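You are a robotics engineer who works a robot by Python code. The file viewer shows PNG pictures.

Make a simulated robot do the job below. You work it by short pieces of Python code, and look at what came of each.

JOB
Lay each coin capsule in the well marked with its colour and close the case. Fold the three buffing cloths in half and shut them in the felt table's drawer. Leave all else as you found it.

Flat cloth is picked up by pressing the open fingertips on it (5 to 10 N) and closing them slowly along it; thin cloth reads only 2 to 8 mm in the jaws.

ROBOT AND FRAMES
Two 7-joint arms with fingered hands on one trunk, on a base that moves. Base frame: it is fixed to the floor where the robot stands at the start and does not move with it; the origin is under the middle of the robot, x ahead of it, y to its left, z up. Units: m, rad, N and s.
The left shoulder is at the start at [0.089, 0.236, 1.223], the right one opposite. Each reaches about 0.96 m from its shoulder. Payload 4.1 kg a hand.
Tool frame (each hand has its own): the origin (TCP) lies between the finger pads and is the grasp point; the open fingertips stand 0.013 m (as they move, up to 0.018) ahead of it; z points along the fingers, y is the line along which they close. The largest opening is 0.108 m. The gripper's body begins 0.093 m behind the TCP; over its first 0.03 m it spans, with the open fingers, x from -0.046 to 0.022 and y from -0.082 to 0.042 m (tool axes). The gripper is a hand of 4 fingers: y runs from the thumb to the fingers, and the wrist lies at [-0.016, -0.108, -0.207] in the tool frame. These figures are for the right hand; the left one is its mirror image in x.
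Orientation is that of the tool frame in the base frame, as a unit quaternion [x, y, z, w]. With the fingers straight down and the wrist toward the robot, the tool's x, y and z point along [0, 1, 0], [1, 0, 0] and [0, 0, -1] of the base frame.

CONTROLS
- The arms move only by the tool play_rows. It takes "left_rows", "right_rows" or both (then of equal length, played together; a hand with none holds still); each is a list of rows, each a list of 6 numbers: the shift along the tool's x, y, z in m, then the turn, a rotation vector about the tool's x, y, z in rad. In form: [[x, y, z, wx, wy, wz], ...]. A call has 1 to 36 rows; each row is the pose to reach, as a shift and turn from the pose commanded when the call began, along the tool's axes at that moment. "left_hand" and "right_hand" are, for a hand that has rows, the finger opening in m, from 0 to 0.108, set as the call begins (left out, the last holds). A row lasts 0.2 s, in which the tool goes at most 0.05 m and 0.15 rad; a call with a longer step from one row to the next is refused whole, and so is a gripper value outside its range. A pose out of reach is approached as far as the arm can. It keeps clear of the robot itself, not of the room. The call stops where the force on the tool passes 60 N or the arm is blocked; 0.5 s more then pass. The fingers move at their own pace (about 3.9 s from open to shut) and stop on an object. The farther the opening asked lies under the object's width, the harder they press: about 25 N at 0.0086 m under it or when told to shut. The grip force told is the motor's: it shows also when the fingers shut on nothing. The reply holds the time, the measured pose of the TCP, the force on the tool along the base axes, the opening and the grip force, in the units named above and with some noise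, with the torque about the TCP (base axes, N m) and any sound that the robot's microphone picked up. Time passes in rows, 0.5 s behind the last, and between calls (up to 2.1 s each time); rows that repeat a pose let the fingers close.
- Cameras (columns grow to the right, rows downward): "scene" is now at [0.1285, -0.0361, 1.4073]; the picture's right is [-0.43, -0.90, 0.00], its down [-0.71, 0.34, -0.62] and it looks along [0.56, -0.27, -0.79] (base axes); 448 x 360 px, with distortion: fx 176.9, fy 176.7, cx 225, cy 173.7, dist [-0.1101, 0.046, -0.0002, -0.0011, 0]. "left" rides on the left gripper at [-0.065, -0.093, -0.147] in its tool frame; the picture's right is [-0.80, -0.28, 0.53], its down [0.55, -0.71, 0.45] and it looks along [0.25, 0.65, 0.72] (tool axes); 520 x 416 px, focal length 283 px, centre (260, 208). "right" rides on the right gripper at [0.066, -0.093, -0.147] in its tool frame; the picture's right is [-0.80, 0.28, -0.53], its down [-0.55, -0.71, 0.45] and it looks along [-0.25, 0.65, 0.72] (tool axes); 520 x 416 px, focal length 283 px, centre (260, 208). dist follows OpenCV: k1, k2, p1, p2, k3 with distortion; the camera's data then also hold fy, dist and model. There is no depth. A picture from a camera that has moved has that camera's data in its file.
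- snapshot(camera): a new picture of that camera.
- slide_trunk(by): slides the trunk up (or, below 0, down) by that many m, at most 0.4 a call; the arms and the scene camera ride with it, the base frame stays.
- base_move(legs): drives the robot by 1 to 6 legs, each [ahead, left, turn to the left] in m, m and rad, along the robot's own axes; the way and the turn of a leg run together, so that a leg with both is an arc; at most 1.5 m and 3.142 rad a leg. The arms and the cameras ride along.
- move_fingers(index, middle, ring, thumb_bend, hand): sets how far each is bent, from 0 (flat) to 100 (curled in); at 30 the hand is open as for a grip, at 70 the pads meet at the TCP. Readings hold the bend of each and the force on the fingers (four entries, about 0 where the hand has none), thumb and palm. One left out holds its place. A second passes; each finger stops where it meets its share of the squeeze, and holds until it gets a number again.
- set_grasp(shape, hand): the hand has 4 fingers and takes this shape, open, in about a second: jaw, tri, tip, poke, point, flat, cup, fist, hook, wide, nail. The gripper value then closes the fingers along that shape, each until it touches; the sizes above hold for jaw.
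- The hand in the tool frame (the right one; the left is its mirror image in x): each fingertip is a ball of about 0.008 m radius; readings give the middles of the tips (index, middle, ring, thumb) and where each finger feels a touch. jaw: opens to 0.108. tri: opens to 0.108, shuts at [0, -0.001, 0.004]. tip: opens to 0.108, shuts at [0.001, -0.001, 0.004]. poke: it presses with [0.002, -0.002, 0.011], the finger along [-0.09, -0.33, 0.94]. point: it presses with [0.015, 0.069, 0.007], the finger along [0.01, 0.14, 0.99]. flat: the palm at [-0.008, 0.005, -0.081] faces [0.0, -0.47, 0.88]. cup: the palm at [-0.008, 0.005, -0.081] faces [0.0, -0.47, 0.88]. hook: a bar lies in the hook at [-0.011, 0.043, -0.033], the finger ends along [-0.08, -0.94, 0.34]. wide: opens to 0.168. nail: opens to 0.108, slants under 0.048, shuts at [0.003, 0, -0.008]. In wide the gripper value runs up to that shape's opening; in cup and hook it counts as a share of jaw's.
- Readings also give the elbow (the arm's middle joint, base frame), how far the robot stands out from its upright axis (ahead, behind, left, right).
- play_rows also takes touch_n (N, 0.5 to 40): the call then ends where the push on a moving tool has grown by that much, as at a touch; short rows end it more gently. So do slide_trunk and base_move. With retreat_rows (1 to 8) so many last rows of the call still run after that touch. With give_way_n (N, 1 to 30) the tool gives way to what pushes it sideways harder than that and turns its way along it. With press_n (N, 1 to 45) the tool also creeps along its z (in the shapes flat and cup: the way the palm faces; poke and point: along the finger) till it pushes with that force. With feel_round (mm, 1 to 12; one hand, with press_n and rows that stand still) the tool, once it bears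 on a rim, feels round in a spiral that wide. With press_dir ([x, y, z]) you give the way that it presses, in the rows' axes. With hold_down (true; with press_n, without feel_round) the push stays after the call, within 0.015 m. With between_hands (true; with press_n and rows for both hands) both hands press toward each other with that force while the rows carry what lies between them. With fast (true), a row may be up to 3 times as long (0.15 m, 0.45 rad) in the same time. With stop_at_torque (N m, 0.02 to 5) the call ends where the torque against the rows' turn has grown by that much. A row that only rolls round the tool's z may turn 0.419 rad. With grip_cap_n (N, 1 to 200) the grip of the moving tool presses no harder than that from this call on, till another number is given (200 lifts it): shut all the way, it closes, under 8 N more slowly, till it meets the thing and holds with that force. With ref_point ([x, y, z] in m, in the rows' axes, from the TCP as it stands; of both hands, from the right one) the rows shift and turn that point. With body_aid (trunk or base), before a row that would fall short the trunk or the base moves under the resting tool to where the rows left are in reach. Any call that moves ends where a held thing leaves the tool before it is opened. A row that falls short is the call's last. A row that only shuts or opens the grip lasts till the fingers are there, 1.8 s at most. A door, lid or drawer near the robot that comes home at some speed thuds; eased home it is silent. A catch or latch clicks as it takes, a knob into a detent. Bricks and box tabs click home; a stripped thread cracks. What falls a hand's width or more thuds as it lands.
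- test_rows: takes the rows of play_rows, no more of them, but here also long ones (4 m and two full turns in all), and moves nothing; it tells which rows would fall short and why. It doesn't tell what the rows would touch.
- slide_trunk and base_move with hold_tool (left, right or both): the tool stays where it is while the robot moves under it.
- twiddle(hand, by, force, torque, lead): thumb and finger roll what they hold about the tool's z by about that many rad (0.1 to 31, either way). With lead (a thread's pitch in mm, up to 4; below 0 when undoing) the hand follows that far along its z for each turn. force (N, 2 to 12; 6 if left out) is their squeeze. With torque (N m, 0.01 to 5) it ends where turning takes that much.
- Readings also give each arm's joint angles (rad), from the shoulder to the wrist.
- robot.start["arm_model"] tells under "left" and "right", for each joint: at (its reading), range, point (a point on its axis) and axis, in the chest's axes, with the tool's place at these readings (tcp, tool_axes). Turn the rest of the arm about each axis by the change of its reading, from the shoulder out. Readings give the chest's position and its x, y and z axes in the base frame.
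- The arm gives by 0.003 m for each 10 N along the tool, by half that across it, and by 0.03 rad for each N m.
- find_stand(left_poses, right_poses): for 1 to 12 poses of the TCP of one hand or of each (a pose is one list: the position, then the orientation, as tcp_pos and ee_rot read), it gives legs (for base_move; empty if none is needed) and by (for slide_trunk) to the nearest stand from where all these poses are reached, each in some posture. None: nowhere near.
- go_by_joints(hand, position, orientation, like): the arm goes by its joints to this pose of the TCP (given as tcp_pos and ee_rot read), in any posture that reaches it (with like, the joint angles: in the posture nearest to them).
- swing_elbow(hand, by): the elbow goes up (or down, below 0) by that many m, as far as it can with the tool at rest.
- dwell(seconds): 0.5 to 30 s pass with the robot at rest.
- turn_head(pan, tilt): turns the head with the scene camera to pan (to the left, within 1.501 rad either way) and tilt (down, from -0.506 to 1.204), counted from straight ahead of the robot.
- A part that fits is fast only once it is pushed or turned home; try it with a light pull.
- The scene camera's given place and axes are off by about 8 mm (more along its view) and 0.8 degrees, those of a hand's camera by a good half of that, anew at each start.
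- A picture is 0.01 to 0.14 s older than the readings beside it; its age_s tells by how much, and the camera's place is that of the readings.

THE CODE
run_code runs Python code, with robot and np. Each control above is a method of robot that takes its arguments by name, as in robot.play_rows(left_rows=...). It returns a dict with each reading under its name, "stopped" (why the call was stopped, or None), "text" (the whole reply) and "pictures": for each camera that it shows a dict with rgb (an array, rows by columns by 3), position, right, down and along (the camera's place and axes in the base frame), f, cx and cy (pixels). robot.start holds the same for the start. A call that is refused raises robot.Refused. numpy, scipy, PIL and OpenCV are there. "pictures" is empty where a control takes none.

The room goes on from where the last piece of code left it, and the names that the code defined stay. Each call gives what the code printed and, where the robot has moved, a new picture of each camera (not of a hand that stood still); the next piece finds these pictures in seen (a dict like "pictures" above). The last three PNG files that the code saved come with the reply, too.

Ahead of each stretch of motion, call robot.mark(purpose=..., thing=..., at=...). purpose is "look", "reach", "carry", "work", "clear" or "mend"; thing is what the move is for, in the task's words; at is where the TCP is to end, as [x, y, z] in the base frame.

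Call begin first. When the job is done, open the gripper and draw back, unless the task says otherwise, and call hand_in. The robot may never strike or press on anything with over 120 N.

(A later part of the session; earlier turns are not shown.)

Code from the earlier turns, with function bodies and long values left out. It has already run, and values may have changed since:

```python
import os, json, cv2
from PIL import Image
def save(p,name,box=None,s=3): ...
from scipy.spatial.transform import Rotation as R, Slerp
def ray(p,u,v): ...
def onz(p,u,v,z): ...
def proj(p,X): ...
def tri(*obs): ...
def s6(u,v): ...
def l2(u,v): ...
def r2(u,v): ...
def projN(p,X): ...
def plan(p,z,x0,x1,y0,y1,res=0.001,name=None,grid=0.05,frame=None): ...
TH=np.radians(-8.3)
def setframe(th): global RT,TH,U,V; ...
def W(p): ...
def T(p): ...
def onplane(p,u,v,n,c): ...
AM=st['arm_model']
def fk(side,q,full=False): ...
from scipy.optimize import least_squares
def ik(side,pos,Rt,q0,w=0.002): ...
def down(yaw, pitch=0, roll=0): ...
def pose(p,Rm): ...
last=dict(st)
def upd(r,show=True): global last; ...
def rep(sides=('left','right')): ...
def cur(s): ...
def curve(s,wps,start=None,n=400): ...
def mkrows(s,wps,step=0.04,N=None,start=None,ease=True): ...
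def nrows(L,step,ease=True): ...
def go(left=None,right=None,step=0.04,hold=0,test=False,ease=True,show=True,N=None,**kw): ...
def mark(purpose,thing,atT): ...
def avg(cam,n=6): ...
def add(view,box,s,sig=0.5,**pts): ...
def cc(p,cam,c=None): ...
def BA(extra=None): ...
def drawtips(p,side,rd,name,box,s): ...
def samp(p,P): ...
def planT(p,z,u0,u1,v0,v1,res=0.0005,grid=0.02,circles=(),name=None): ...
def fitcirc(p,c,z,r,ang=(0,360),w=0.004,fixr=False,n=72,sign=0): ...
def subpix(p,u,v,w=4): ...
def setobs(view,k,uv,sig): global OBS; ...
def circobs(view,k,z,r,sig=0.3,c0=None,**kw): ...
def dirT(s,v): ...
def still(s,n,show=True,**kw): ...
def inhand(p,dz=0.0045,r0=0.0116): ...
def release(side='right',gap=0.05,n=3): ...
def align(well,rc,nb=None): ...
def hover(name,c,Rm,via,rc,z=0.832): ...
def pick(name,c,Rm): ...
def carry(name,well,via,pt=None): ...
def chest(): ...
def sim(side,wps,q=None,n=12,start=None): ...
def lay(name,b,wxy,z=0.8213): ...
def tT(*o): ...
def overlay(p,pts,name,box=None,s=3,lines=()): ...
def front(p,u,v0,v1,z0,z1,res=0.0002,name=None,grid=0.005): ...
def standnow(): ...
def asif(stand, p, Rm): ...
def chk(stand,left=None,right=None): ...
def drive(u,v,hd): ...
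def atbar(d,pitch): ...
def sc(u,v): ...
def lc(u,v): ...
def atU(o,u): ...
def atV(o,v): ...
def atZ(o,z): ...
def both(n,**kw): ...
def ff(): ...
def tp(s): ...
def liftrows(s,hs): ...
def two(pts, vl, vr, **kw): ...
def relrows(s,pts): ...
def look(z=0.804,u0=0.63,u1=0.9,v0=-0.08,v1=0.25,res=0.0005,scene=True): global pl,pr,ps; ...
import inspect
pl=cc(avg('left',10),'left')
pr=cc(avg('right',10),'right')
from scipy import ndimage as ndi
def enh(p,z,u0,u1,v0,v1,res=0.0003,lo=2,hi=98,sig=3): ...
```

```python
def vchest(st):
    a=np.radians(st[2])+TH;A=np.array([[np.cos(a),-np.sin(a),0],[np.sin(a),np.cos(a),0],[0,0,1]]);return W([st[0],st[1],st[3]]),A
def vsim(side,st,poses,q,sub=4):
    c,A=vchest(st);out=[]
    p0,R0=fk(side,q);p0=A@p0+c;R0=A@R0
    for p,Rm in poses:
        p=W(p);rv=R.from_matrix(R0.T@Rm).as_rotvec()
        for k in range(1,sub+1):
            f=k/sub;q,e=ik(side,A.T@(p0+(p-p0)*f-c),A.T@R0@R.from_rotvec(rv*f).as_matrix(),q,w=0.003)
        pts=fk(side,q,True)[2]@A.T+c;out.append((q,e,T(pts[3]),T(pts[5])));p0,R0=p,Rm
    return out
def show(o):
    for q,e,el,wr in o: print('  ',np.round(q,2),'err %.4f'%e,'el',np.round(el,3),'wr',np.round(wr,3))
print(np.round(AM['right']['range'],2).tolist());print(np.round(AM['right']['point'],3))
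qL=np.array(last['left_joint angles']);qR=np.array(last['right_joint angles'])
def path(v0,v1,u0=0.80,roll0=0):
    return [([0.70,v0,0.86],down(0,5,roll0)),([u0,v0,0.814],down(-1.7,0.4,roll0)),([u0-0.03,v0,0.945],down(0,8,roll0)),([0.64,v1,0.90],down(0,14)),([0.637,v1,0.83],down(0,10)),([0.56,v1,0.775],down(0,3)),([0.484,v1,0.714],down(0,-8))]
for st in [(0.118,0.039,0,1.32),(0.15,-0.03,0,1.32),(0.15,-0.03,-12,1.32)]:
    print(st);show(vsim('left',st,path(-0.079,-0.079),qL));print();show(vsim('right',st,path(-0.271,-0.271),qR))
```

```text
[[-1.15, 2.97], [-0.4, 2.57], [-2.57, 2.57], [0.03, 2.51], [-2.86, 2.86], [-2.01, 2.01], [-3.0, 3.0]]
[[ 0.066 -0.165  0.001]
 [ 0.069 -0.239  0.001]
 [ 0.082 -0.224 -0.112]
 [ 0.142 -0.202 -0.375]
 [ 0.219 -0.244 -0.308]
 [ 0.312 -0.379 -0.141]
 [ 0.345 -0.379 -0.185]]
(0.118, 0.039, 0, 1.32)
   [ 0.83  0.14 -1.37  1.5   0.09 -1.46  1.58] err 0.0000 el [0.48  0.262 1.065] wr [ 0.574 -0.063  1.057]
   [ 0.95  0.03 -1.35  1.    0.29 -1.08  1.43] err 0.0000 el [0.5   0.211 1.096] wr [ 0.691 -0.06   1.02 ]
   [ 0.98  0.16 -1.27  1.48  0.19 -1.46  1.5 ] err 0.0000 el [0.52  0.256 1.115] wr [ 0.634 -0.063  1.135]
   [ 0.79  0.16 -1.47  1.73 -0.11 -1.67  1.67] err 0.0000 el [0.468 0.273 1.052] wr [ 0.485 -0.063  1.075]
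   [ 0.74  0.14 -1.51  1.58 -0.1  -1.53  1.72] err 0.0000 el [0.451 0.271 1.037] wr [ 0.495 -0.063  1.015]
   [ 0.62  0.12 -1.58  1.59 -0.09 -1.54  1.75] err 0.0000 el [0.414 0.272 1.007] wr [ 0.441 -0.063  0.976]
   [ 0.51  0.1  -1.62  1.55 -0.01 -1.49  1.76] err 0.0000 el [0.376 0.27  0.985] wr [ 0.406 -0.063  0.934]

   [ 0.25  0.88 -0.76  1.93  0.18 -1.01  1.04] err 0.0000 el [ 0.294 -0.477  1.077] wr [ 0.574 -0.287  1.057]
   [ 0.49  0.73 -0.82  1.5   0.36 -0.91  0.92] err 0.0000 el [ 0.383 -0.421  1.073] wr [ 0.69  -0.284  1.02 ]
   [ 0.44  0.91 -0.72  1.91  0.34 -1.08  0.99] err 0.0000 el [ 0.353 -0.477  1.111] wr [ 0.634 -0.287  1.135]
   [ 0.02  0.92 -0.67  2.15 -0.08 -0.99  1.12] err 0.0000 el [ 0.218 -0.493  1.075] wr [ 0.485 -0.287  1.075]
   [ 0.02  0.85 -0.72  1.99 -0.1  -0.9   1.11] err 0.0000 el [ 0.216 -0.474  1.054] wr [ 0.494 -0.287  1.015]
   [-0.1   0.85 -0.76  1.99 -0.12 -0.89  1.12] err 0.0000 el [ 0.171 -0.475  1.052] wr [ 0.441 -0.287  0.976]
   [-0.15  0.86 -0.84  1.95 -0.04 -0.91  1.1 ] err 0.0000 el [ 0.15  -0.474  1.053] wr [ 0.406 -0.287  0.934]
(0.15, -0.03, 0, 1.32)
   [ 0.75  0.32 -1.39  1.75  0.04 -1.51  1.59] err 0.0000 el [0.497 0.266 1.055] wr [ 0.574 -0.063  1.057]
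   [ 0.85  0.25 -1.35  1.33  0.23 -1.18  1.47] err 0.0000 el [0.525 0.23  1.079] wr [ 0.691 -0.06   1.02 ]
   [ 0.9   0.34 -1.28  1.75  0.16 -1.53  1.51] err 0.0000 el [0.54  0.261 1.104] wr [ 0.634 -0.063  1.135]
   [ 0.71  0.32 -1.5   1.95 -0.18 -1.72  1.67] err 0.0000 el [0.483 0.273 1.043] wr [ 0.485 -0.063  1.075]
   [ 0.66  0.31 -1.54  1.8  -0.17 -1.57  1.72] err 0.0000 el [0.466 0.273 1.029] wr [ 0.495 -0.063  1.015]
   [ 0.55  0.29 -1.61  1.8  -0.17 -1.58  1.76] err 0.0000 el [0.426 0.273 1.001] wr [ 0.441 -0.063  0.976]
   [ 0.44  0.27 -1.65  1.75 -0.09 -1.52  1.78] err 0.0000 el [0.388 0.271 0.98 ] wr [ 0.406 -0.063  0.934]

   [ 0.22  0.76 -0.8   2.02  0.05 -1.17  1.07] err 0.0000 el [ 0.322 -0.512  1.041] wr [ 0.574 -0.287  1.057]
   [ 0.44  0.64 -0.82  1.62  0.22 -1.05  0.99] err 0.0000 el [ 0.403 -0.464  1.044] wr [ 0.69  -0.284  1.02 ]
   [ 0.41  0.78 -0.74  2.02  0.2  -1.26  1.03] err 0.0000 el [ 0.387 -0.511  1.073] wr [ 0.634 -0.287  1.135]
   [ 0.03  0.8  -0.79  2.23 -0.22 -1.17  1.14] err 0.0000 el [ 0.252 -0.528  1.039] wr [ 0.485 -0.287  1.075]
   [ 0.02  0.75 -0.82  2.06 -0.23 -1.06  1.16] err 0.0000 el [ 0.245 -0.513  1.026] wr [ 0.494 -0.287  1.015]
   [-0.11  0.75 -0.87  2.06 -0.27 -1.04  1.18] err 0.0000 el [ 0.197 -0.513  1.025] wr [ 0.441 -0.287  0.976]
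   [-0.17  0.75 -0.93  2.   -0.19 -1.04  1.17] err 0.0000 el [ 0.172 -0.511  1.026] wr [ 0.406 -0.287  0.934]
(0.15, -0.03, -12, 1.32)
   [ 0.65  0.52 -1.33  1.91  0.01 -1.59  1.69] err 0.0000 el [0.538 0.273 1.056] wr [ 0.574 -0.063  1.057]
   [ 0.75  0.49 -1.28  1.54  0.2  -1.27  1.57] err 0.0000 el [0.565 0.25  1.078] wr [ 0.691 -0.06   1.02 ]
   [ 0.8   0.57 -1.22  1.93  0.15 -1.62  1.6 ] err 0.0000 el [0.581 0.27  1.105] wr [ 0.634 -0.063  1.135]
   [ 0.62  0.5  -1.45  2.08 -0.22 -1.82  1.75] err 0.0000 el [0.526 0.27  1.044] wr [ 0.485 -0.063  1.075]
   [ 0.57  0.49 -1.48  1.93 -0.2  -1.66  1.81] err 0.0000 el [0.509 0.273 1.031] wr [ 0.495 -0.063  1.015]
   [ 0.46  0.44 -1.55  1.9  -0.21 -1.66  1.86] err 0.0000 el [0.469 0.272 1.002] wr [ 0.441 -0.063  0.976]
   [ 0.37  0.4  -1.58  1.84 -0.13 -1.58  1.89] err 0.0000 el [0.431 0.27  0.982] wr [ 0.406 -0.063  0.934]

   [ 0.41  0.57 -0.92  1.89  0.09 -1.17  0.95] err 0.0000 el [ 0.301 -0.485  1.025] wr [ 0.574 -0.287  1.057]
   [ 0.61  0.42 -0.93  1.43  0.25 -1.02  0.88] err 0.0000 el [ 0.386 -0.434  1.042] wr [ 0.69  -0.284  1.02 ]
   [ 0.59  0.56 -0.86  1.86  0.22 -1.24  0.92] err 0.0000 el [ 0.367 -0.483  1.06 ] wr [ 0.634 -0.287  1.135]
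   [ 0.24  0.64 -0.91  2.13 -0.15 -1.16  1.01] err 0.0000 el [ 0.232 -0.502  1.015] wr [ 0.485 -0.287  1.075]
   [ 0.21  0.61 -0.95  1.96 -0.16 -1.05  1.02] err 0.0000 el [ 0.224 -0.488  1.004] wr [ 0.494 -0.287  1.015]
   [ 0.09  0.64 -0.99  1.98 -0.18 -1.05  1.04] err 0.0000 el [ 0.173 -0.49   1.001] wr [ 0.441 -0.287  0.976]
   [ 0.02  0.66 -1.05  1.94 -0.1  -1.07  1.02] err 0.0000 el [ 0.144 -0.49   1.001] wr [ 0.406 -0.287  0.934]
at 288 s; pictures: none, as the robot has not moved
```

```python
def ikel(side,st,p,Rm,q0,q2):
    # posture with a given shoulder abduction q2
    c,A=vchest(st);pos=A.T@(W(p)-c);Rt=A.T@Rm;rg=np.array(AM[side]['range'])
    def f(q):
        pp,Rq=fk(side,q);return np.r_[pp-pos,0.2*R.from_matrix(Rq@Rt.T).as_rotvec(),0.02*(q[1]-q2)]
    s=least_squares(f,np.clip(q0,rg[:,0]+.03,rg[:,1]-.03),bounds=(rg[:,0]+.02,rg[:,1]-.02));return s.x
def evalst(st,q2=0.25,rl=15):
    res=[]
    for nm,(vl0,vl1,vr0,vr1,rL,rR) in dict(w=(-0.079,-0.079,-0.271,-0.271,0,0),o=(-0.336,-0.232,-0.522,-0.418,rl,-10)).items():
        PL=path(vl0,vl1,0.80,-rL);PR=path(vr0,vr1,0.80,rR)
        ol=vsim('left',st,PL,qL,2);q=ikel('right',st,*PR[0],qR,q2);orr=vsim('right',st,PR,q,2)
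        res.append('%s: L err %.3f q4min %.2f q6min %.2f | R err %.3f q6min %.2f q4max %.2f elv %.3f'%(nm,max(o[1] for o in ol),min(o[0][3] for o in ol),min(o[0][5] for o in ol),max(o[1] for o in orr),min(o[0][5] for o in orr),max(o[0][3] for o in orr),min(o[2][1] for o in orr)))
    print(st,' || '.join(res))
print(T(down(0,0,-15)[:,2]),T(down(0,0,-10)[:,2]))
for hd in(0,-12,-24):
    for v in(-0.06,-0.12):
        for z in(1.24,1.32): evalst((0.17,v,hd,z),0.1)
```

```text
[ 0.     -0.2588 -0.9659] [-0.     -0.1736 -0.9848]
(0.17, -0.06, 0, 1.24) w: L err 0.000 q4min 1.66 q6min -1.92 | R err 0.000 q6min -1.69 q4max 2.44 elv -0.330 || o: L err 0.000 q4min 1.01 q6min -1.93 | R err 0.000 q6min -1.63 q4max 2.44 elv -0.368
(0.17, -0.06, 0, 1.32) w: L err 0.000 q4min 1.47 q6min -1.74 | R err 0.000 q6min -1.45 q4max 2.26 elv -0.332 || o: L err 0.000 q4min 0.71 q6min -1.77 | R err 0.000 q6min -1.40 q4max 2.28 elv -0.367
(0.17, -0.12, 0, 1.24) w: L err 0.000 q4min 1.76 q6min -1.86 | R err 0.000 q6min -1.70 q4max 2.39 elv -0.410 || o: L err 0.000 q4min 1.25 q6min -1.95 | R err 0.000 q6min -1.64 q4max 2.46 elv -0.421
(0.17, -0.12, 0, 1.32) w: L err 0.000 q4min 1.57 q6min -1.68 | R err 0.000 q6min -1.46 q4max 2.21 elv -0.397 || o: L err 0.000 q4min 1.02 q6min -1.78 | R err 0.000 q6min -1.40 q4max 2.30 elv -0.420
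(0.17, -0.06, -12, 1.24) w: L err 0.000 q4min 1.84 q6min -1.99 | R err 0.000 q6min -1.61 q4max 2.31 elv -0.355 || o: L err 0.000 q4min 1.28 q6min -1.99 | R err 0.000 q6min -1.55 q4max 2.31 elv -0.391
(0.17, -0.06, -12, 1.32) w: L err 0.000 q4min 1.66 q6min -1.84 | R err 0.000 q6min -1.39 q4max 2.15 elv -0.348 || o: L err 0.000 q4min 1.06 q6min -1.88 | R err 0.000 q6min -1.34 q4max 2.16 elv -0.384
(0.17, -0.12, -12, 1.24) w: L err 0.000 q4min 1.93 q6min -1.95 | R err 0.000 q6min -1.63 q4max 2.27 elv -0.432 || o: L err 0.000 q4min 1.48 q6min -1.99 | R err 0.000 q6min -1.56 q4max 2.33 elv -0.440
(0.17, -0.12, -12, 1.32) w: L err 0.000 q4min 1.74 q6min -1.76 | R err 0.000 q6min -1.41 q4max 2.10 elv -0.417 || o: L err 0.000 q4min 1.28 q6min -1.89 | R err 0.000 q6min -1.35 q4max 2.18 elv -0.434
(0.17, -0.06, -24, 1.24) w: L err 0.000 q4min 2.01 q6min -1.99 | R err 0.000 q6min -1.52 q4max 2.19 elv -0.390 || o: L err 0.000 q4min 1.51 q6min -1.99 | R err 0.000 q6min -1.47 q4max 2.17 elv -0.416
(0.17, -0.06, -24, 1.32) w: L err 0.000 q4min 1.82 q6min -1.92 | R err 0.000 q6min -1.32 q4max 2.03 elv -0.378 || o: L err 0.000 q4min 1.31 q6min -1.99 | R err 0.000 q6min -1.25 q4max 2.03 elv -0.407
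(0.17, -0.12, -24, 1.24) w: L err 0.000 q4min 2.08 q6min -1.86 | R err 0.000 q6min -1.53 q4max 2.15 elv -0.465 || o: L err 0.000 q4min 1.68 q6min -1.99 | R err 0.000 q6min -1.47 q4max 2.19 elv -0.465
(0.17, -0.12, -24, 1.32) w: L err 0.000 q4min 1.89 q6min -1.83 | R err 0.000 q6min -1.33 q4max 1.99 elv -0.449 || o: L err 0.000 q4min 1.49 q6min -1.98 | R err 0.000 q6min -1.27 q4max 2.04 elv -0.456
at 288 s; pictures: none, as the robot has not moved
```

```python
st0=(0.118,0.039,0,1.3216);st=(0.16,-0.08,0,1.3216)
p=tp('right') if not isinstance(tp('right'),tuple) else tp('right')[0]
print(p)
for q2 in(0.6,0.4,0.3,0.2,0.1):
    q=ikel('right',st0,[0.532,-0.12,0.816],cur('right')[1],qR,q2);c,A=vchest(st0);el=T(A@fk('right',q,True)[2][3]+c)
    P=path(-0.271,-0.271)+[([0.53,-0.30,0.82],down(0,5))]+path(-0.522,-0.418,0.80,-10)
    o=vsim('right',st,P,q,3)
    print(q2,np.round(q,2),np.round(el,3),'elv',np.round([x[2][1] for x in o],2),'err',max(x[1] for x in o).round(4))
```

```text
[ 0.5323 -0.1203  0.8158]
0.6 [-0.04  0.6  -0.97  2.13 -0.39 -1.24  1.16] [ 0.187 -0.395  0.991] elv [-0.52 -0.48 -0.52 -0.54 -0.53 -0.53 -0.53 -0.57 -0.65 -0.6  -0.66 -0.63 -0.61 -0.61 -0.61] err 0.0
0.4 [-0.2   0.4  -0.76  2.12 -0.4  -1.17  0.87] [ 0.129 -0.328  0.964] elv [-0.46 -0.43 -0.46 -0.47 -0.47 -0.47 -0.47 -0.5  -0.61 -0.57 -0.62 -0.57 -0.55 -0.55 -0.55] err 0.0
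0.3 [-0.25  0.3  -0.68  2.11 -0.4  -1.14  0.74] [ 0.108 -0.292  0.957] elv [-0.43 -0.4  -0.43 -0.44 -0.43 -0.43 -0.43 -0.46 -0.58 -0.55 -0.59 -0.54 -0.52 -0.52 -0.52] err 0.0
0.2 [-0.3   0.2  -0.6   2.11 -0.4  -1.11  0.6 ] [ 0.092 -0.255  0.953] elv [-0.39 -0.38 -0.39 -0.4  -0.4  -0.4  -0.4  -0.42 -0.56 -0.52 -0.57 -0.51 -0.49 -0.49 -0.49] err 0.0
0.1 [-0.34  0.1  -0.54  2.11 -0.39 -1.09  0.47] [ 0.081 -0.218  0.952] elv [-0.36 -0.35 -0.36 -0.36 -0.36 -0.36 -0.36 -0.38 -0.53 -0.5  -0.54 -0.48 -0.46 -0.45 -0.45] err 0.0
at 288 s; pictures: none, as the robot has not moved
```

```python
mark('reach','white cloth',[0.80,-0.271,0.85])
upd(robot.swing_elbow(hand='right',by=-0.038))
print(last['stands out'])
el=T(np.array(last['right_elbow']))
if el[1]>-0.31: drive(0.16,-0.08,0)
print(last['stands out'])
ps=cc(avg('scene',8),'scene');planT(ps,0.8022,0.62,0.98,-0.58,0.05,0.0006,grid=0.02,name='a.png');save(ps,'b.png',None,2)
```

```text
t 289.1 stopped: None
  left T [0.5315 0.0701 0.8155] yaw 0.0 z [ 0.11   0.002 -0.994] F [ 1.6  1.4 -0.4] gap 0.0268 grip 0.1 elbowT [0.378 0.421 1.019] q [ 0.5   0.51 -1.57  2.03 -0.27 -1.6   1.71]
  right T [ 0.5321 -0.1202  0.816 ] yaw 0.2 z [ 0.109  0.004 -0.994] F [0.1 0.2 1.2] gap 0.0239 grip 0.1 elbowT [ 0.112 -0.301  0.957] q [-0.24  0.32 -0.7   2.12 -0.4  -1.16  0.76]
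[0.46, 0.29, 0.45, 0.42]
leg [ 0.044 -0.118 -0.   ]
t 290.8 stopped: None
  left T [ 0.5756 -0.0497  0.8153] yaw 0.0 z [ 0.109  0.004 -0.994] F [0.9 3.5 0. ] gap 0.0268 grip 0.0 elbowT [0.422 0.302 1.019] q [ 0.5   0.51 -1.57  2.03 -0.27 -1.6   1.71]
  right T [ 0.5762 -0.2398  0.8154] yaw 0.1 z [ 0.109  0.004 -0.994] F [0.8 0.5 0.8] gap 0.0239 grip 0.0 elbowT [ 0.156 -0.42   0.957] q [-0.24  0.32 -0.7   2.12 -0.41 -1.16  0.77]
stand [ 0.1607 -0.0829  1.3209] 0.05565140817120607
[0.46, 0.29, 0.45, 0.42]
at 291 s; pictures: scene, right, left, a.png, b.png
```

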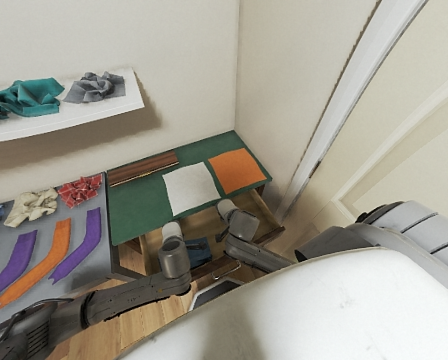

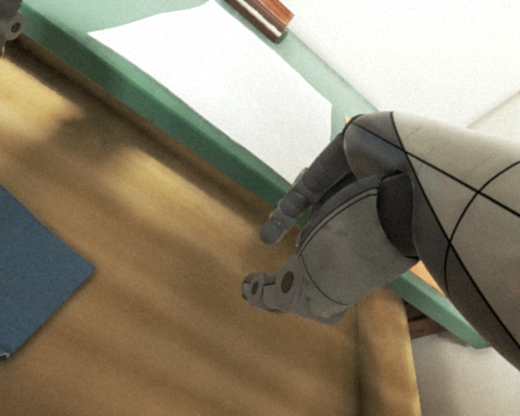

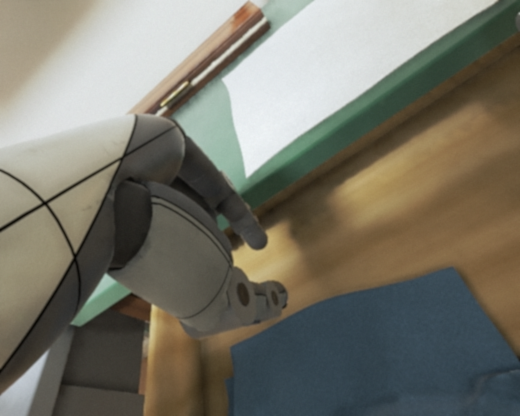

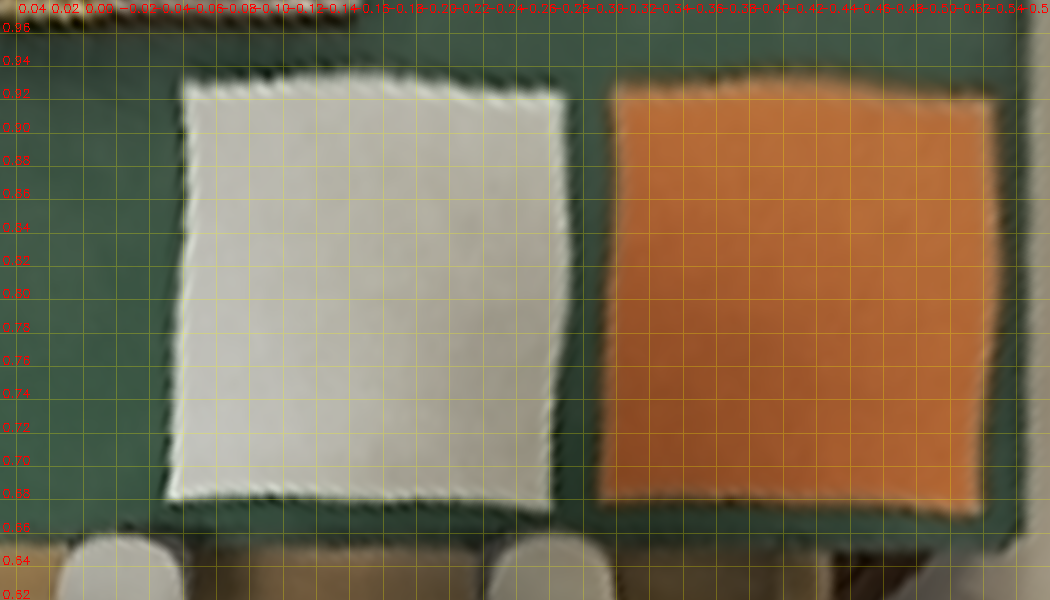

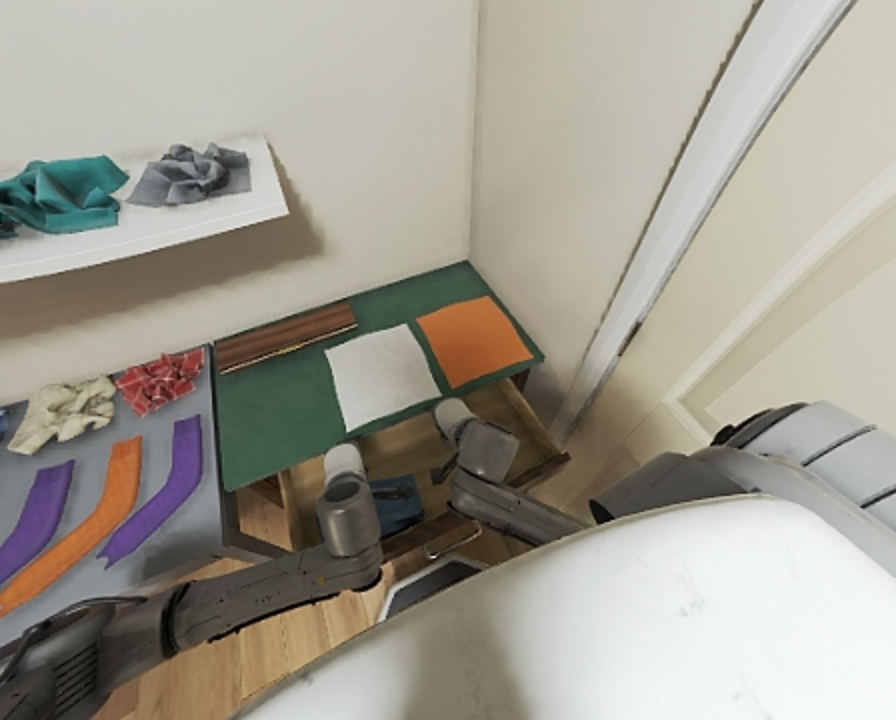

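```python
mark('reach','white cloth',[0.812,-0.078,0.814])
L=[(W([0.63,-0.058,0.848]),down(0,5)),(W([0.75,-0.073,0.858]),down(-1,2)),(W([0.808,-0.078,0.84]),down(-1.7,0.4)),(W([0.812,-0.078,0.8165]),down(-1.7,0.4))]
Rr=[(W([0.63,-0.25,0.848]),down(0,5)),(W([0.745,-0.266,0.858]),down(-1,2)),(W([0.801,-0.271,0.84]),down(-1.7,0.4)),(W([0.805,-0.271,0.8165]),down(-1.7,0.4))]
for s,w in(('left',L),('right',Rr)): show(sim(s,w,n=4))
go(left=L,right=Rr,N=14,left_hand=0.052,right_hand=0.052)
look(0.8022,0.66,0.96,-0.32,-0.02,0.0006,scene=False)
```

```text
[ 0.61  0.5  -1.47  2.01 -0.1  -1.58  1.65] err 0.0000 el [0.46  0.292 1.042] wr [ 0.508 -0.042  1.045]
   [ 0.71  0.48 -1.39  1.88  0.06 -1.47  1.58] err 0.0000 el [0.493 0.276 1.064] wr [ 0.581 -0.05   1.055]
   [ 0.8   0.44 -1.33  1.69  0.2  -1.34  1.5 ] err 0.0000 el [0.523 0.255 1.086] wr [ 0.656 -0.056  1.061]
   [ 0.83  0.37 -1.34  1.44  0.24 -1.16  1.46] err 0.0000 el [0.531 0.227 1.085] wr [ 0.703 -0.059  1.023]
   [-0.07  0.32 -0.63  2.12 -0.25 -1.3   0.71] err 0.0000 el [ 0.225 -0.426  0.951] wr [ 0.506 -0.267  1.045]
   [ 0.09  0.32 -0.56  1.99 -0.11 -1.33  0.69] err 0.0000 el [ 0.292 -0.425  0.956] wr [ 0.577 -0.275  1.055]
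   [ 0.25  0.31 -0.51  1.82 -0.   -1.32  0.67] err 0.0000 el [ 0.354 -0.419  0.971] wr [ 0.65  -0.282  1.061]
   [ 0.33  0.29 -0.51  1.59  0.02 -1.19  0.67] err 0.0000 el [ 0.383 -0.407  0.979] wr [ 0.695 -0.284  1.023]
t 294.0 stopped: None
  left T [ 0.812  -0.0775  0.8167] yaw -1.4 z [ 0.008  0.001 -1.   ] F [ 1.  -0.6  0. ] gap 0.0502 grip 0.1 elbowT [0.53  0.23  1.085] q [ 0.83  0.38 -1.35  1.46  0.22 -1.18  1.47]
  right T [ 0.8047 -0.2702  0.8164] yaw -1.5 z [ 0.007 -0.004 -1.   ] F [1.3 0.1 0.5] gap 0.0491 grip 0.0 elbowT [ 0.379 -0.404  0.977] q [ 0.31  0.28 -0.5   1.61  0.01 -1.2   0.66]
at 294 s; pictures: scene, right, left, a.png
```

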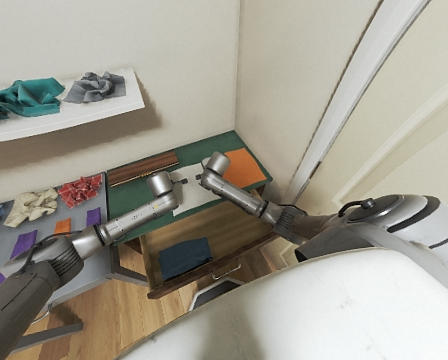

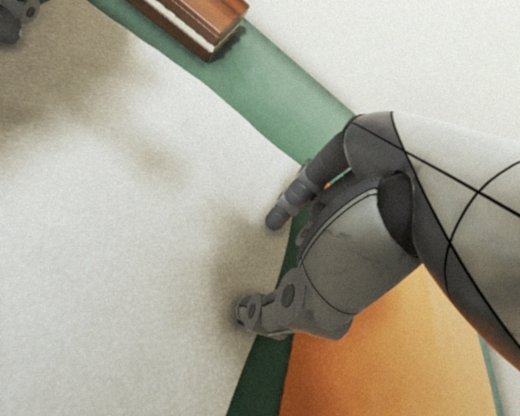

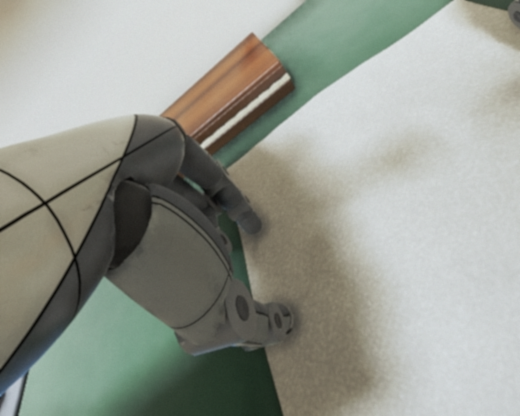

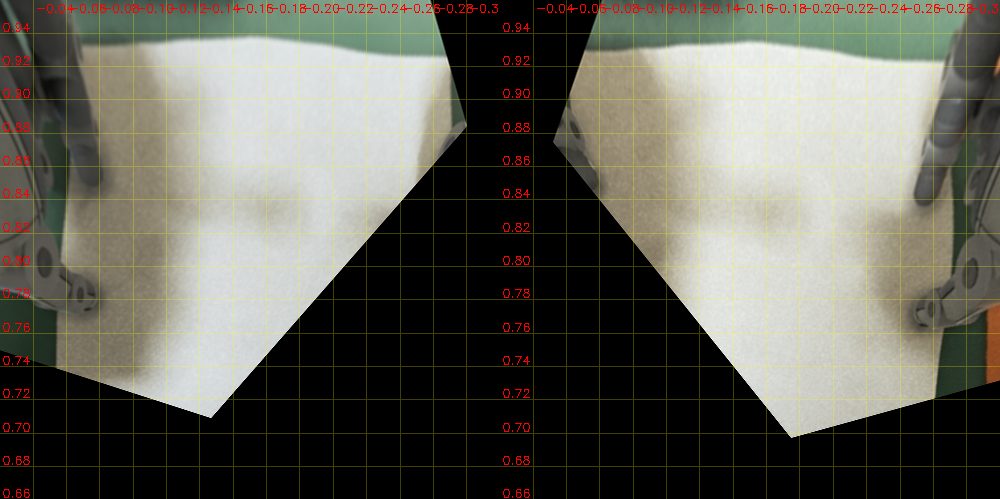

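```python
both(4,press_n=6);rep();ff()
both(9,press_n=6,left_hand=0.008,right_hand=0.008,grip_cap_n=20);rep();ff()
look(0.8022,0.66,0.96,-0.32,-0.02,0.0006,scene=True)
```

```text
t 295.3 stopped: None
  left T [ 0.8118 -0.0772  0.813 ] yaw -1.4 z [ 0.008  0.001 -1.   ] F [1.8 0.6 5.4] gap 0.0529 grip 0.1 elbowT [0.53  0.229 1.083] q [ 0.82  0.37 -1.35  1.45  0.22 -1.17  1.47]
  right T [ 0.8052 -0.2698  0.8136] yaw -1.4 z [ 0.007 -0.004 -1.   ] F [ 1.4 -0.9  5.7] gap 0.0495 grip 0.1 elbowT [ 0.379 -0.403  0.977] q [ 0.32  0.28 -0.5   1.6   0.01 -1.19  0.66]
   left fingers [0.0, 0.0, 0.0, 0.0, 0.1, 0.0] tips [[-0.0006, 0.0342, 0.004], [0.0099, -0.0041, -0.0509], [0.0029, -0.0346, 0.0035]]
   right fingers [0.1, 0.1, 0.0, 0.0, 0.1, 0.1] tips [[0.0005, 0.0324, 0.0053], [-0.0105, -0.0034, -0.0503], [-0.0027, -0.0335, 0.003]]
t 299.0 stopped: None
  left T [ 0.8118 -0.0781  0.8132] yaw -1.4 z [ 0.01   0.002 -1.   ] F [0.8 0.8 7.5] gap 0.0027 grip 0.5 elbowT [0.53  0.228 1.083] q [ 0.82  0.37 -1.34  1.45  0.22 -1.17  1.47]
  right T [ 0.8049 -0.2693  0.8134] yaw -1.5 z [ 0.01  -0.001 -1.   ] F [1.  0.  5.7] gap 0.0043 grip 0.7 elbowT [ 0.379 -0.403  0.977] q [ 0.31  0.28 -0.5   1.6   0.01 -1.18  0.66]
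   left fingers [0.0, 0.1, 0.0, 0.0, 0.0, 0.1] tips [[-0.0018, 0.0053, 0.004], [0.0096, -0.0037, -0.0521], [-0.001, -0.0101, 0.0029]]
   right fingers [0.5, 0.1, 0.0, 0.0, 0.0, 0.0] tips [[0.0013, 0.0061, 0.0035], [-0.009, -0.0033, -0.0539], [-0.0006, -0.0128, 0.0033]]
at 299 s; pictures: scene, right, left, a.png, b.png
```

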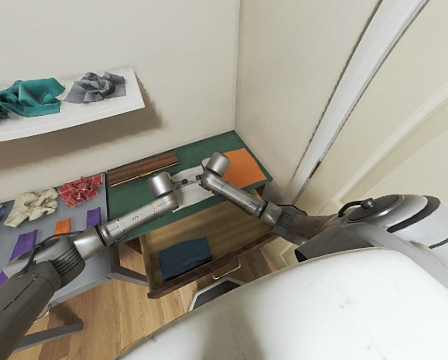

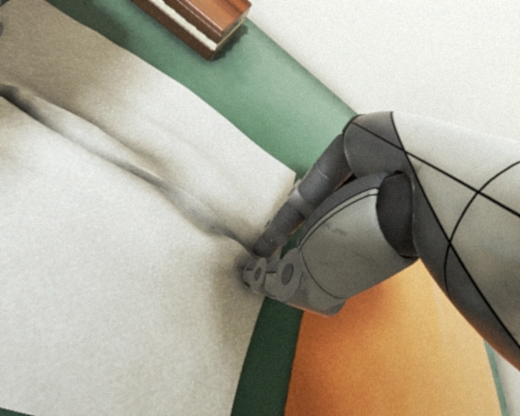

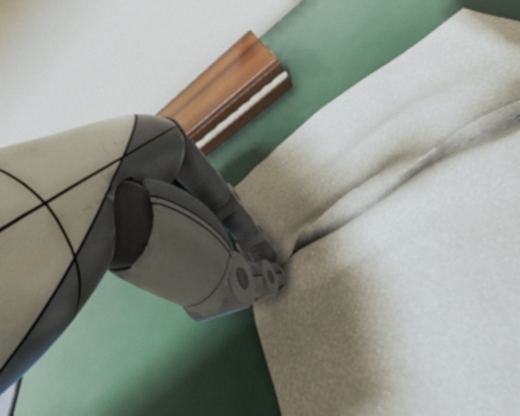

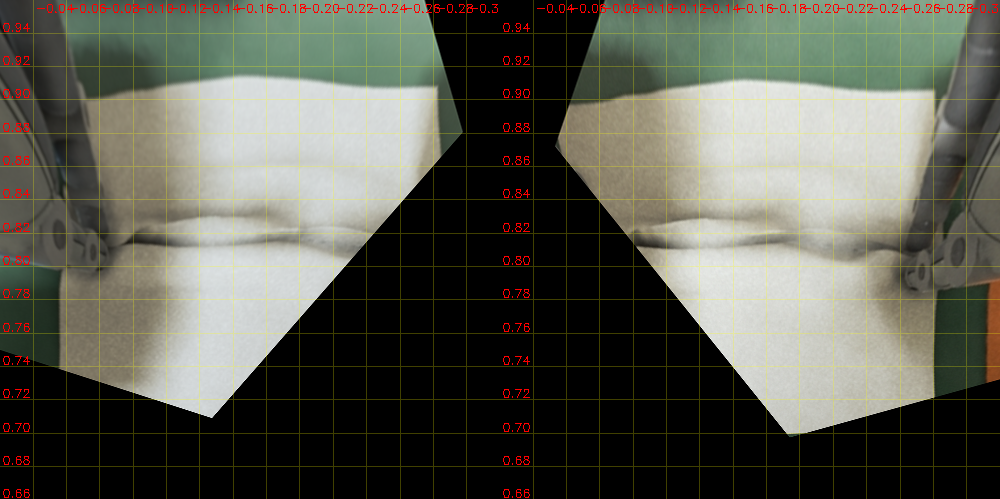

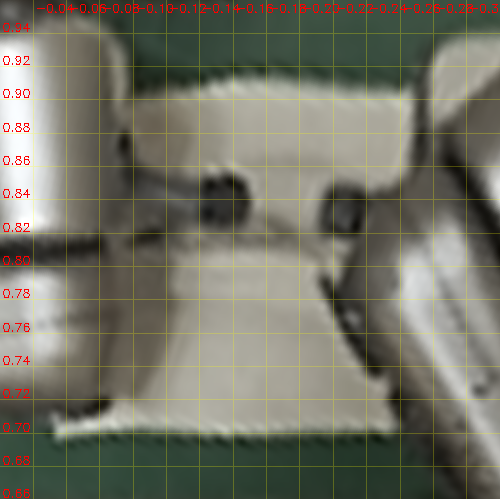

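```python
both(3,left_hand=0.0,right_hand=0.0,grip_cap_n=6);rep()
mark('work','white cloth',[0.81,-0.078,0.87])
hs=[0.002,0.005,0.01,0.018,0.028,0.04,0.05,0.055]
upd(robot.play_rows(left_rows=liftrows('left',hs),right_rows=liftrows('right',hs)));ff()
pl=avg('left',3);pr=avg('right',3);save(pl,'a.png',None,2);save(pr,'b.png',None,2)
```

```text
t 300.1 stopped: None
  left T [ 0.8118 -0.078   0.8133] yaw -1.4 z [ 0.01   0.002 -1.   ] F [0.9 0.8 7.3] gap 0.0 grip 6.4 elbowT [0.53  0.228 1.083] q [ 0.82  0.37 -1.35  1.45  0.22 -1.17  1.47]
  right T [ 0.8042 -0.2693  0.8132] yaw -1.4 z [ 0.009 -0.002 -1.   ] F [-0.9 -0.   6.4] gap 0.0043 grip 6.2 elbowT [ 0.379 -0.403  0.977] q [ 0.31  0.28 -0.5   1.6   0.01 -1.18  0.66]
t 301.5 stopped: stopped in row 6 (left hand): the held thing left the tool; the commanded pose is now the measured one
  left T [ 0.8114 -0.077   0.8443] yaw -1.9 z [ 0.008  0.    -1.   ] F [ 3.7 -1.2  0.6] gap 0.0 grip 6.3 elbowT [0.535 0.238 1.092] q [ 0.84  0.4  -1.31  1.54  0.25 -1.24  1.44]
  right T [ 0.8043 -0.2701  0.8458] yaw -1.5 z [ 0.01  -0.004 -1.   ] F [-0.3  0.2 -0.4] gap 0.0041 grip 6.2 elbowT [ 0.384 -0.407  0.98 ] q [ 0.33  0.29 -0.48  1.68  0.03 -1.27  0.65]
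   left fingers [0.1, 0.0, 0.0, 0.0, 0.0, 0.0] tips [[-0.0017, 0.0025, 0.0034], [0.0081, -0.0017, -0.0631], [-0.0005, -0.0079, 0.0033]]
   right fingers [0.1, 0.0, 0.1, 0.0, 0.0, 0.0] tips [[0.0019, 0.0052, 0.0039], [-0.0093, -0.0029, -0.0626], [0.0011, -0.0123, 0.0037]]
at 302 s; pictures: scene, right, left, a.png, b.png
```

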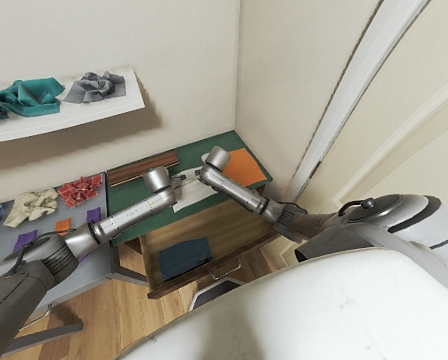

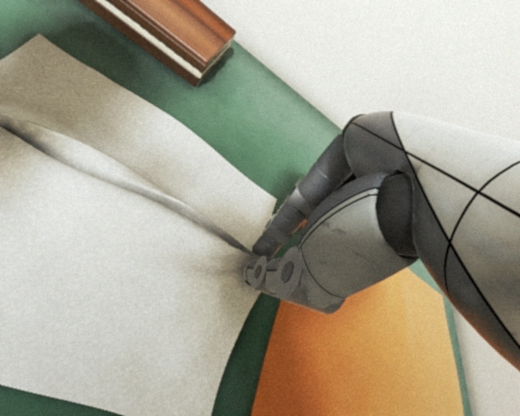

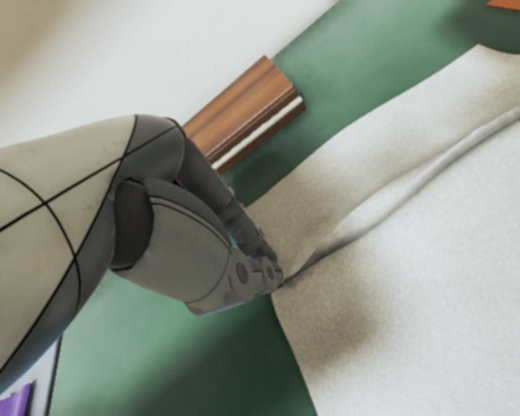

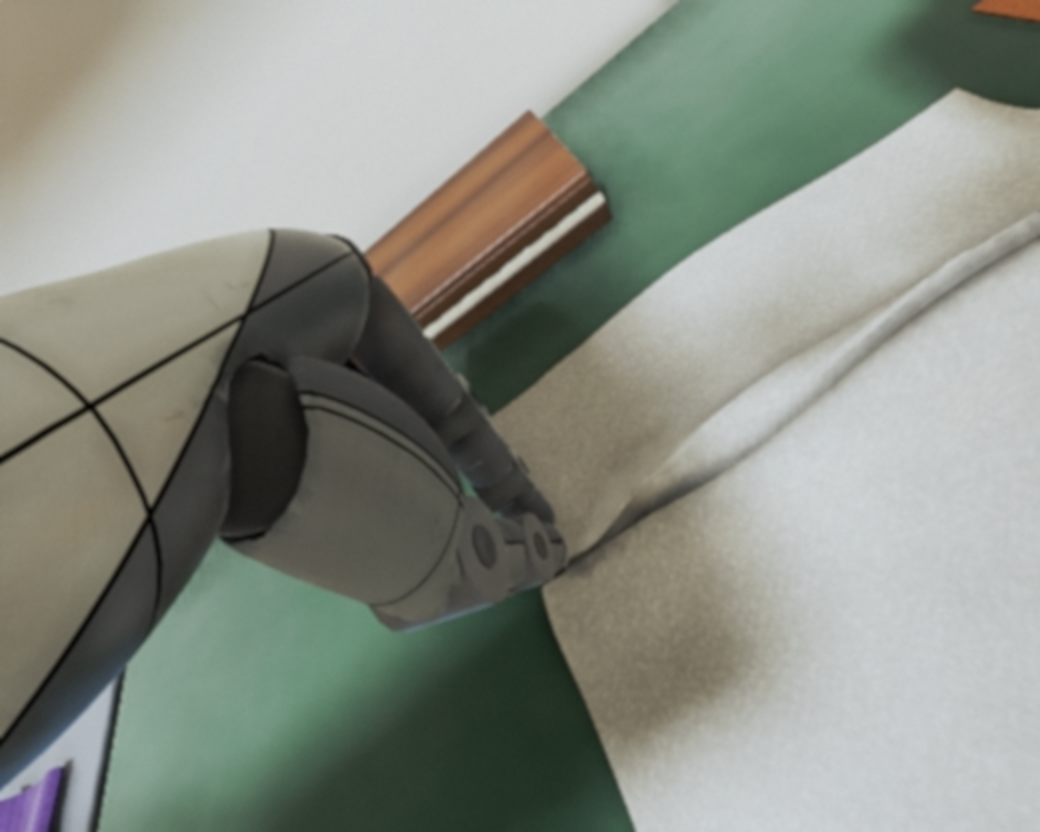

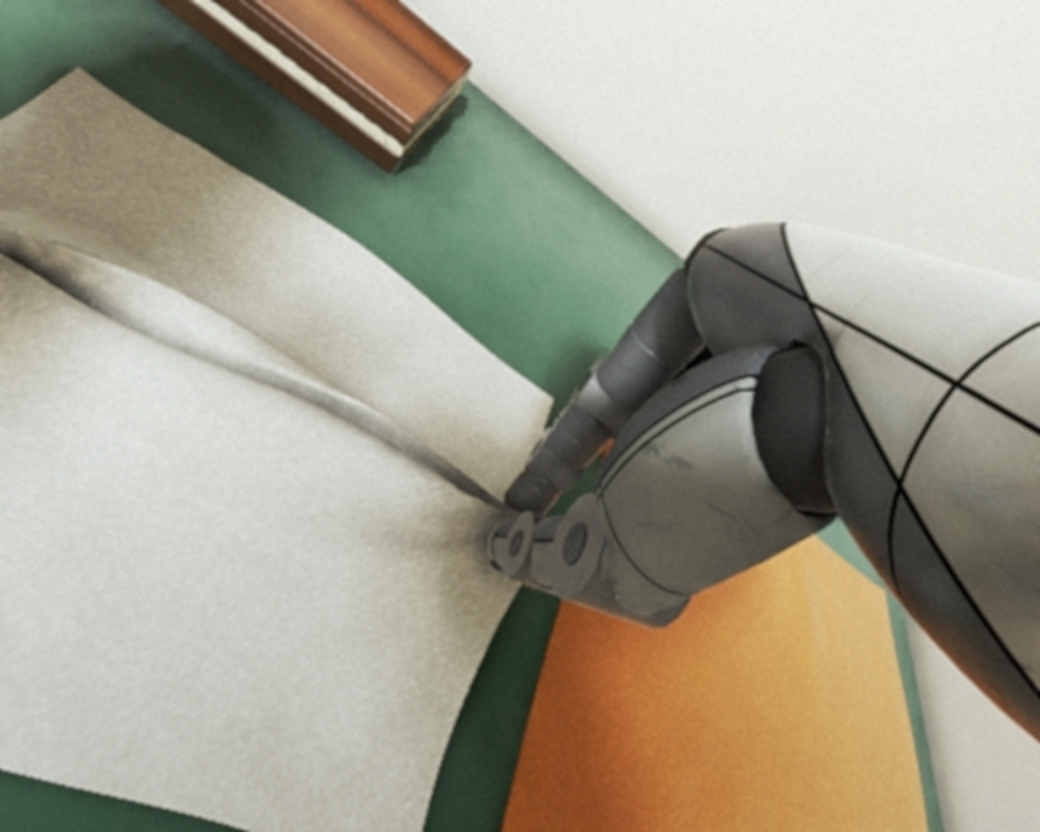

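```python
pl=cc(avg('left',6),'left');pr=cc(avg('right',6),'right');ps=cc(avg('scene',6),'scene')
ims=[]
for z in (0.8025,0.815):
    ims.append(np.hstack([planT(p,z,0.68,0.92,-0.22,-0.03,0.0005,grid=0.02) for p in(pl,pr,ps)]))
Image.fromarray(np.vstack(ims)).save('a.png');save(np.clip(pl['rgb']*1.3,0,255),'b.png',(230,170,420,330),5);save(np.clip(pr['rgb']*1.3,0,255),'c.png',(0,40,190,200),5)
```

```text
at 302 s; pictures: a.png, b.png, c.png
```

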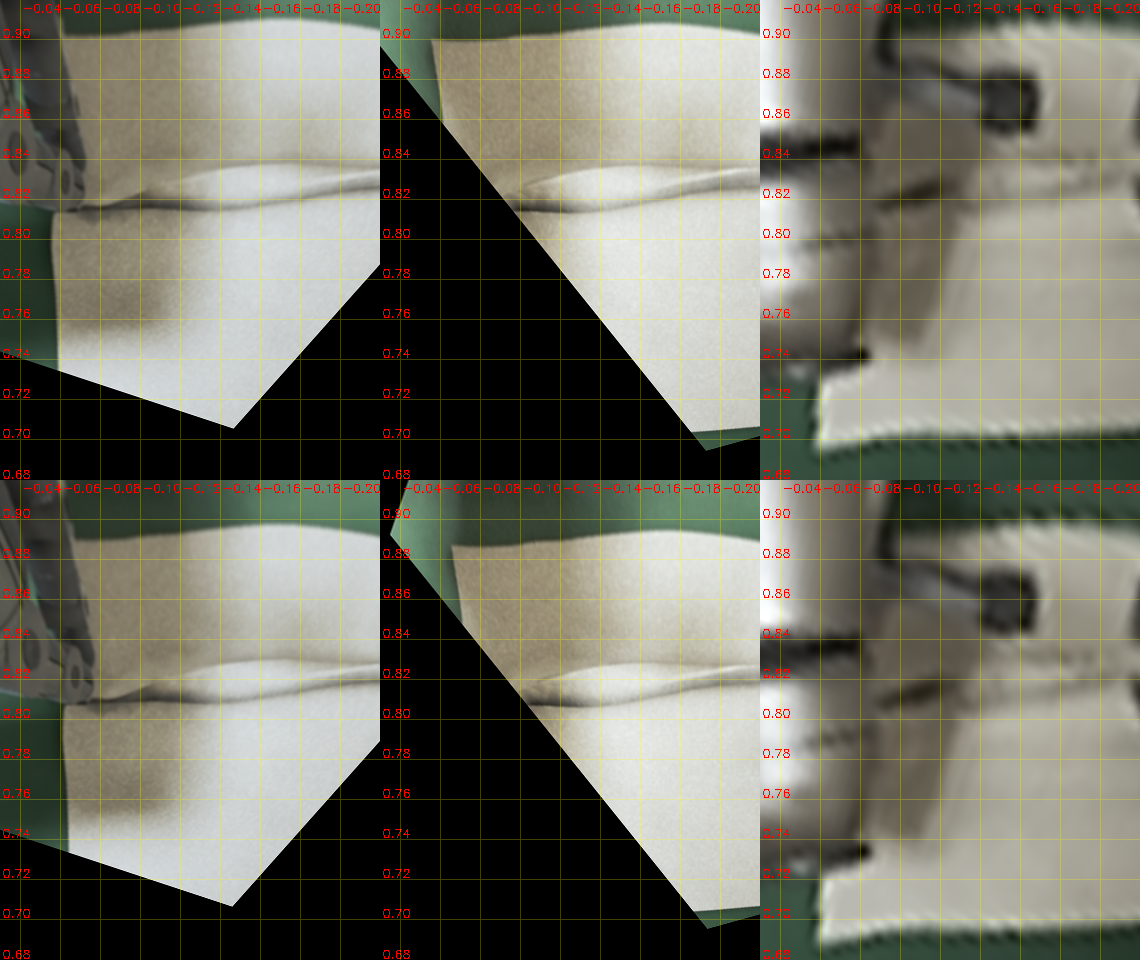

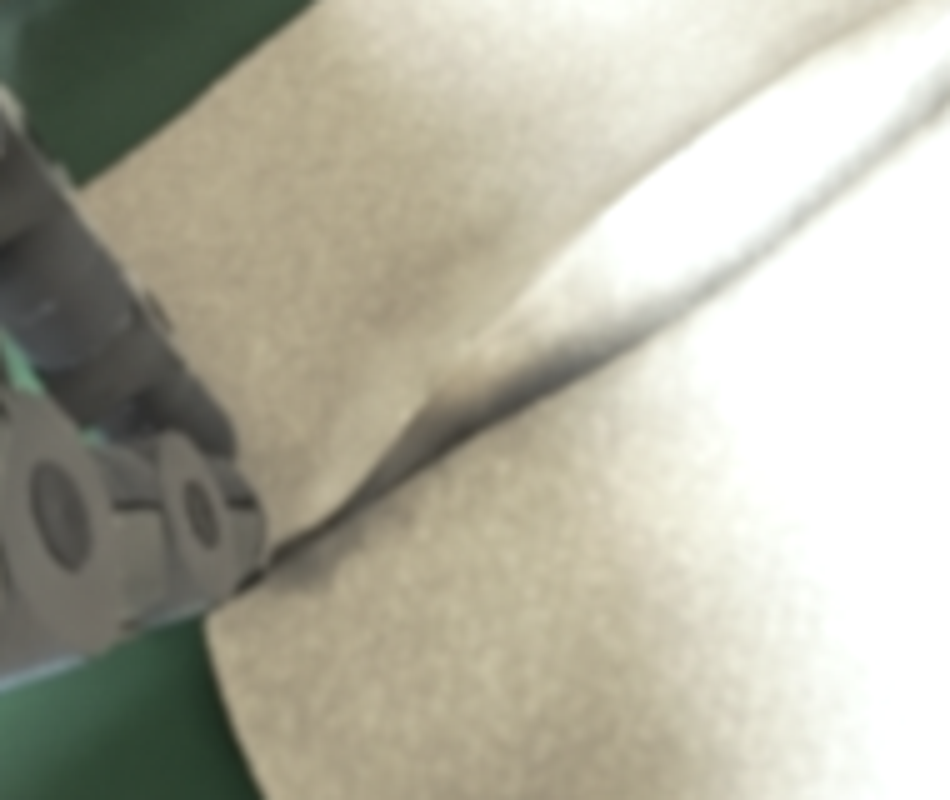

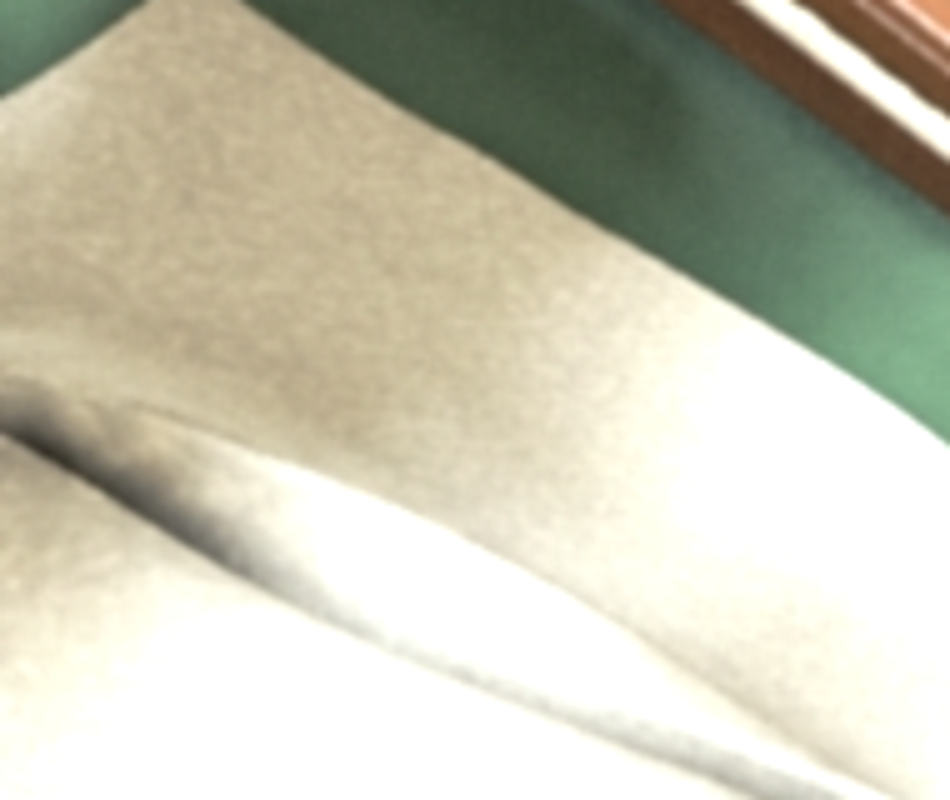

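```python
mark('mend','white cloth',[0.804,-0.079,0.814])
go(left=[(W([0.807,-0.078,0.841]),None),(W([0.804,-0.079,0.832]),None),(W([0.804,-0.079,0.8165]),down(-1.7,0.4))],N=8,left_hand=0.036,grip_cap_n=20)
still('left',3,press_n=5,show=False);ff()
still('left',6,press_n=5,left_hand=0.008);ff()
pl=cc(avg('left',4),'left');save(np.clip(pl['rgb']*1.2,0,255),'b.png',(200,150,440,340),4)
```

```text
t 303.7 stopped: None
  left T [ 0.804  -0.0788  0.8166] yaw -1.8 z [ 0.007  0.002 -1.   ] F [ 4.6 -0.3  2.5] gap 0.0365 grip 0.1 elbowT [0.525 0.232 1.079] q [ 0.81  0.38 -1.33  1.49  0.21 -1.2   1.45]
  right T [ 0.8044 -0.2701  0.8458] yaw -1.5 z [ 0.01  -0.004 -1.   ] F [-0.1  0.4 -0.3] gap 0.0041 grip 6.1 elbowT [ 0.385 -0.407  0.98 ] q [ 0.33  0.29 -0.48  1.68  0.03 -1.28  0.65]
   left fingers [0.0, 0.0, 0.1, 0.0, 0.0, 0.0] tips [[0.0, 0.0254, 0.004], [0.0092, -0.0047, -0.0504], [0.0015, -0.0263, 0.003]]
   right fingers [0.0, 0.0, 0.1, 0.1, 0.0, 0.0] tips [[0.0019, 0.0052, 0.0039], [-0.0093, -0.0029, -0.0626], [0.0005, -0.0111, 0.0028]]
t 307.3 stopped: None
  left T [ 0.8043 -0.079   0.813 ] yaw -1.9 z [ 0.008  0.    -1.   ] F [ 3.3 -0.7  4.9] gap 0.0076 grip 3.1 elbowT [0.524 0.231 1.077] q [ 0.8   0.37 -1.33  1.48  0.2  -1.19  1.45]
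  right T [ 0.8044 -0.2701  0.8458] yaw -1.5 z [ 0.01  -0.004 -1.   ] F [-0.1  0.4 -0.4] gap 0.0041 grip 5.4 elbowT [ 0.385 -0.407  0.98 ] q [ 0.33  0.29 -0.48  1.68  0.03 -1.28  0.65]
   left fingers [0.1, 0.0, 0.0, 0.1, 0.0, 0.0] tips [[-0.002, 0.0081, 0.0042], [0.0086, -0.0026, -0.0637], [-0.0011, -0.0093, 0.0024]]
   right fingers [0.0, 0.0, 0.0, 0.0, 0.1, 0.0] tips [[0.0019, 0.0052, 0.0039], [-0.0093, -0.0029, -0.0626], [0.0005, -0.0111, 0.0028]]
at 307 s; pictures: scene, left, b.png
```

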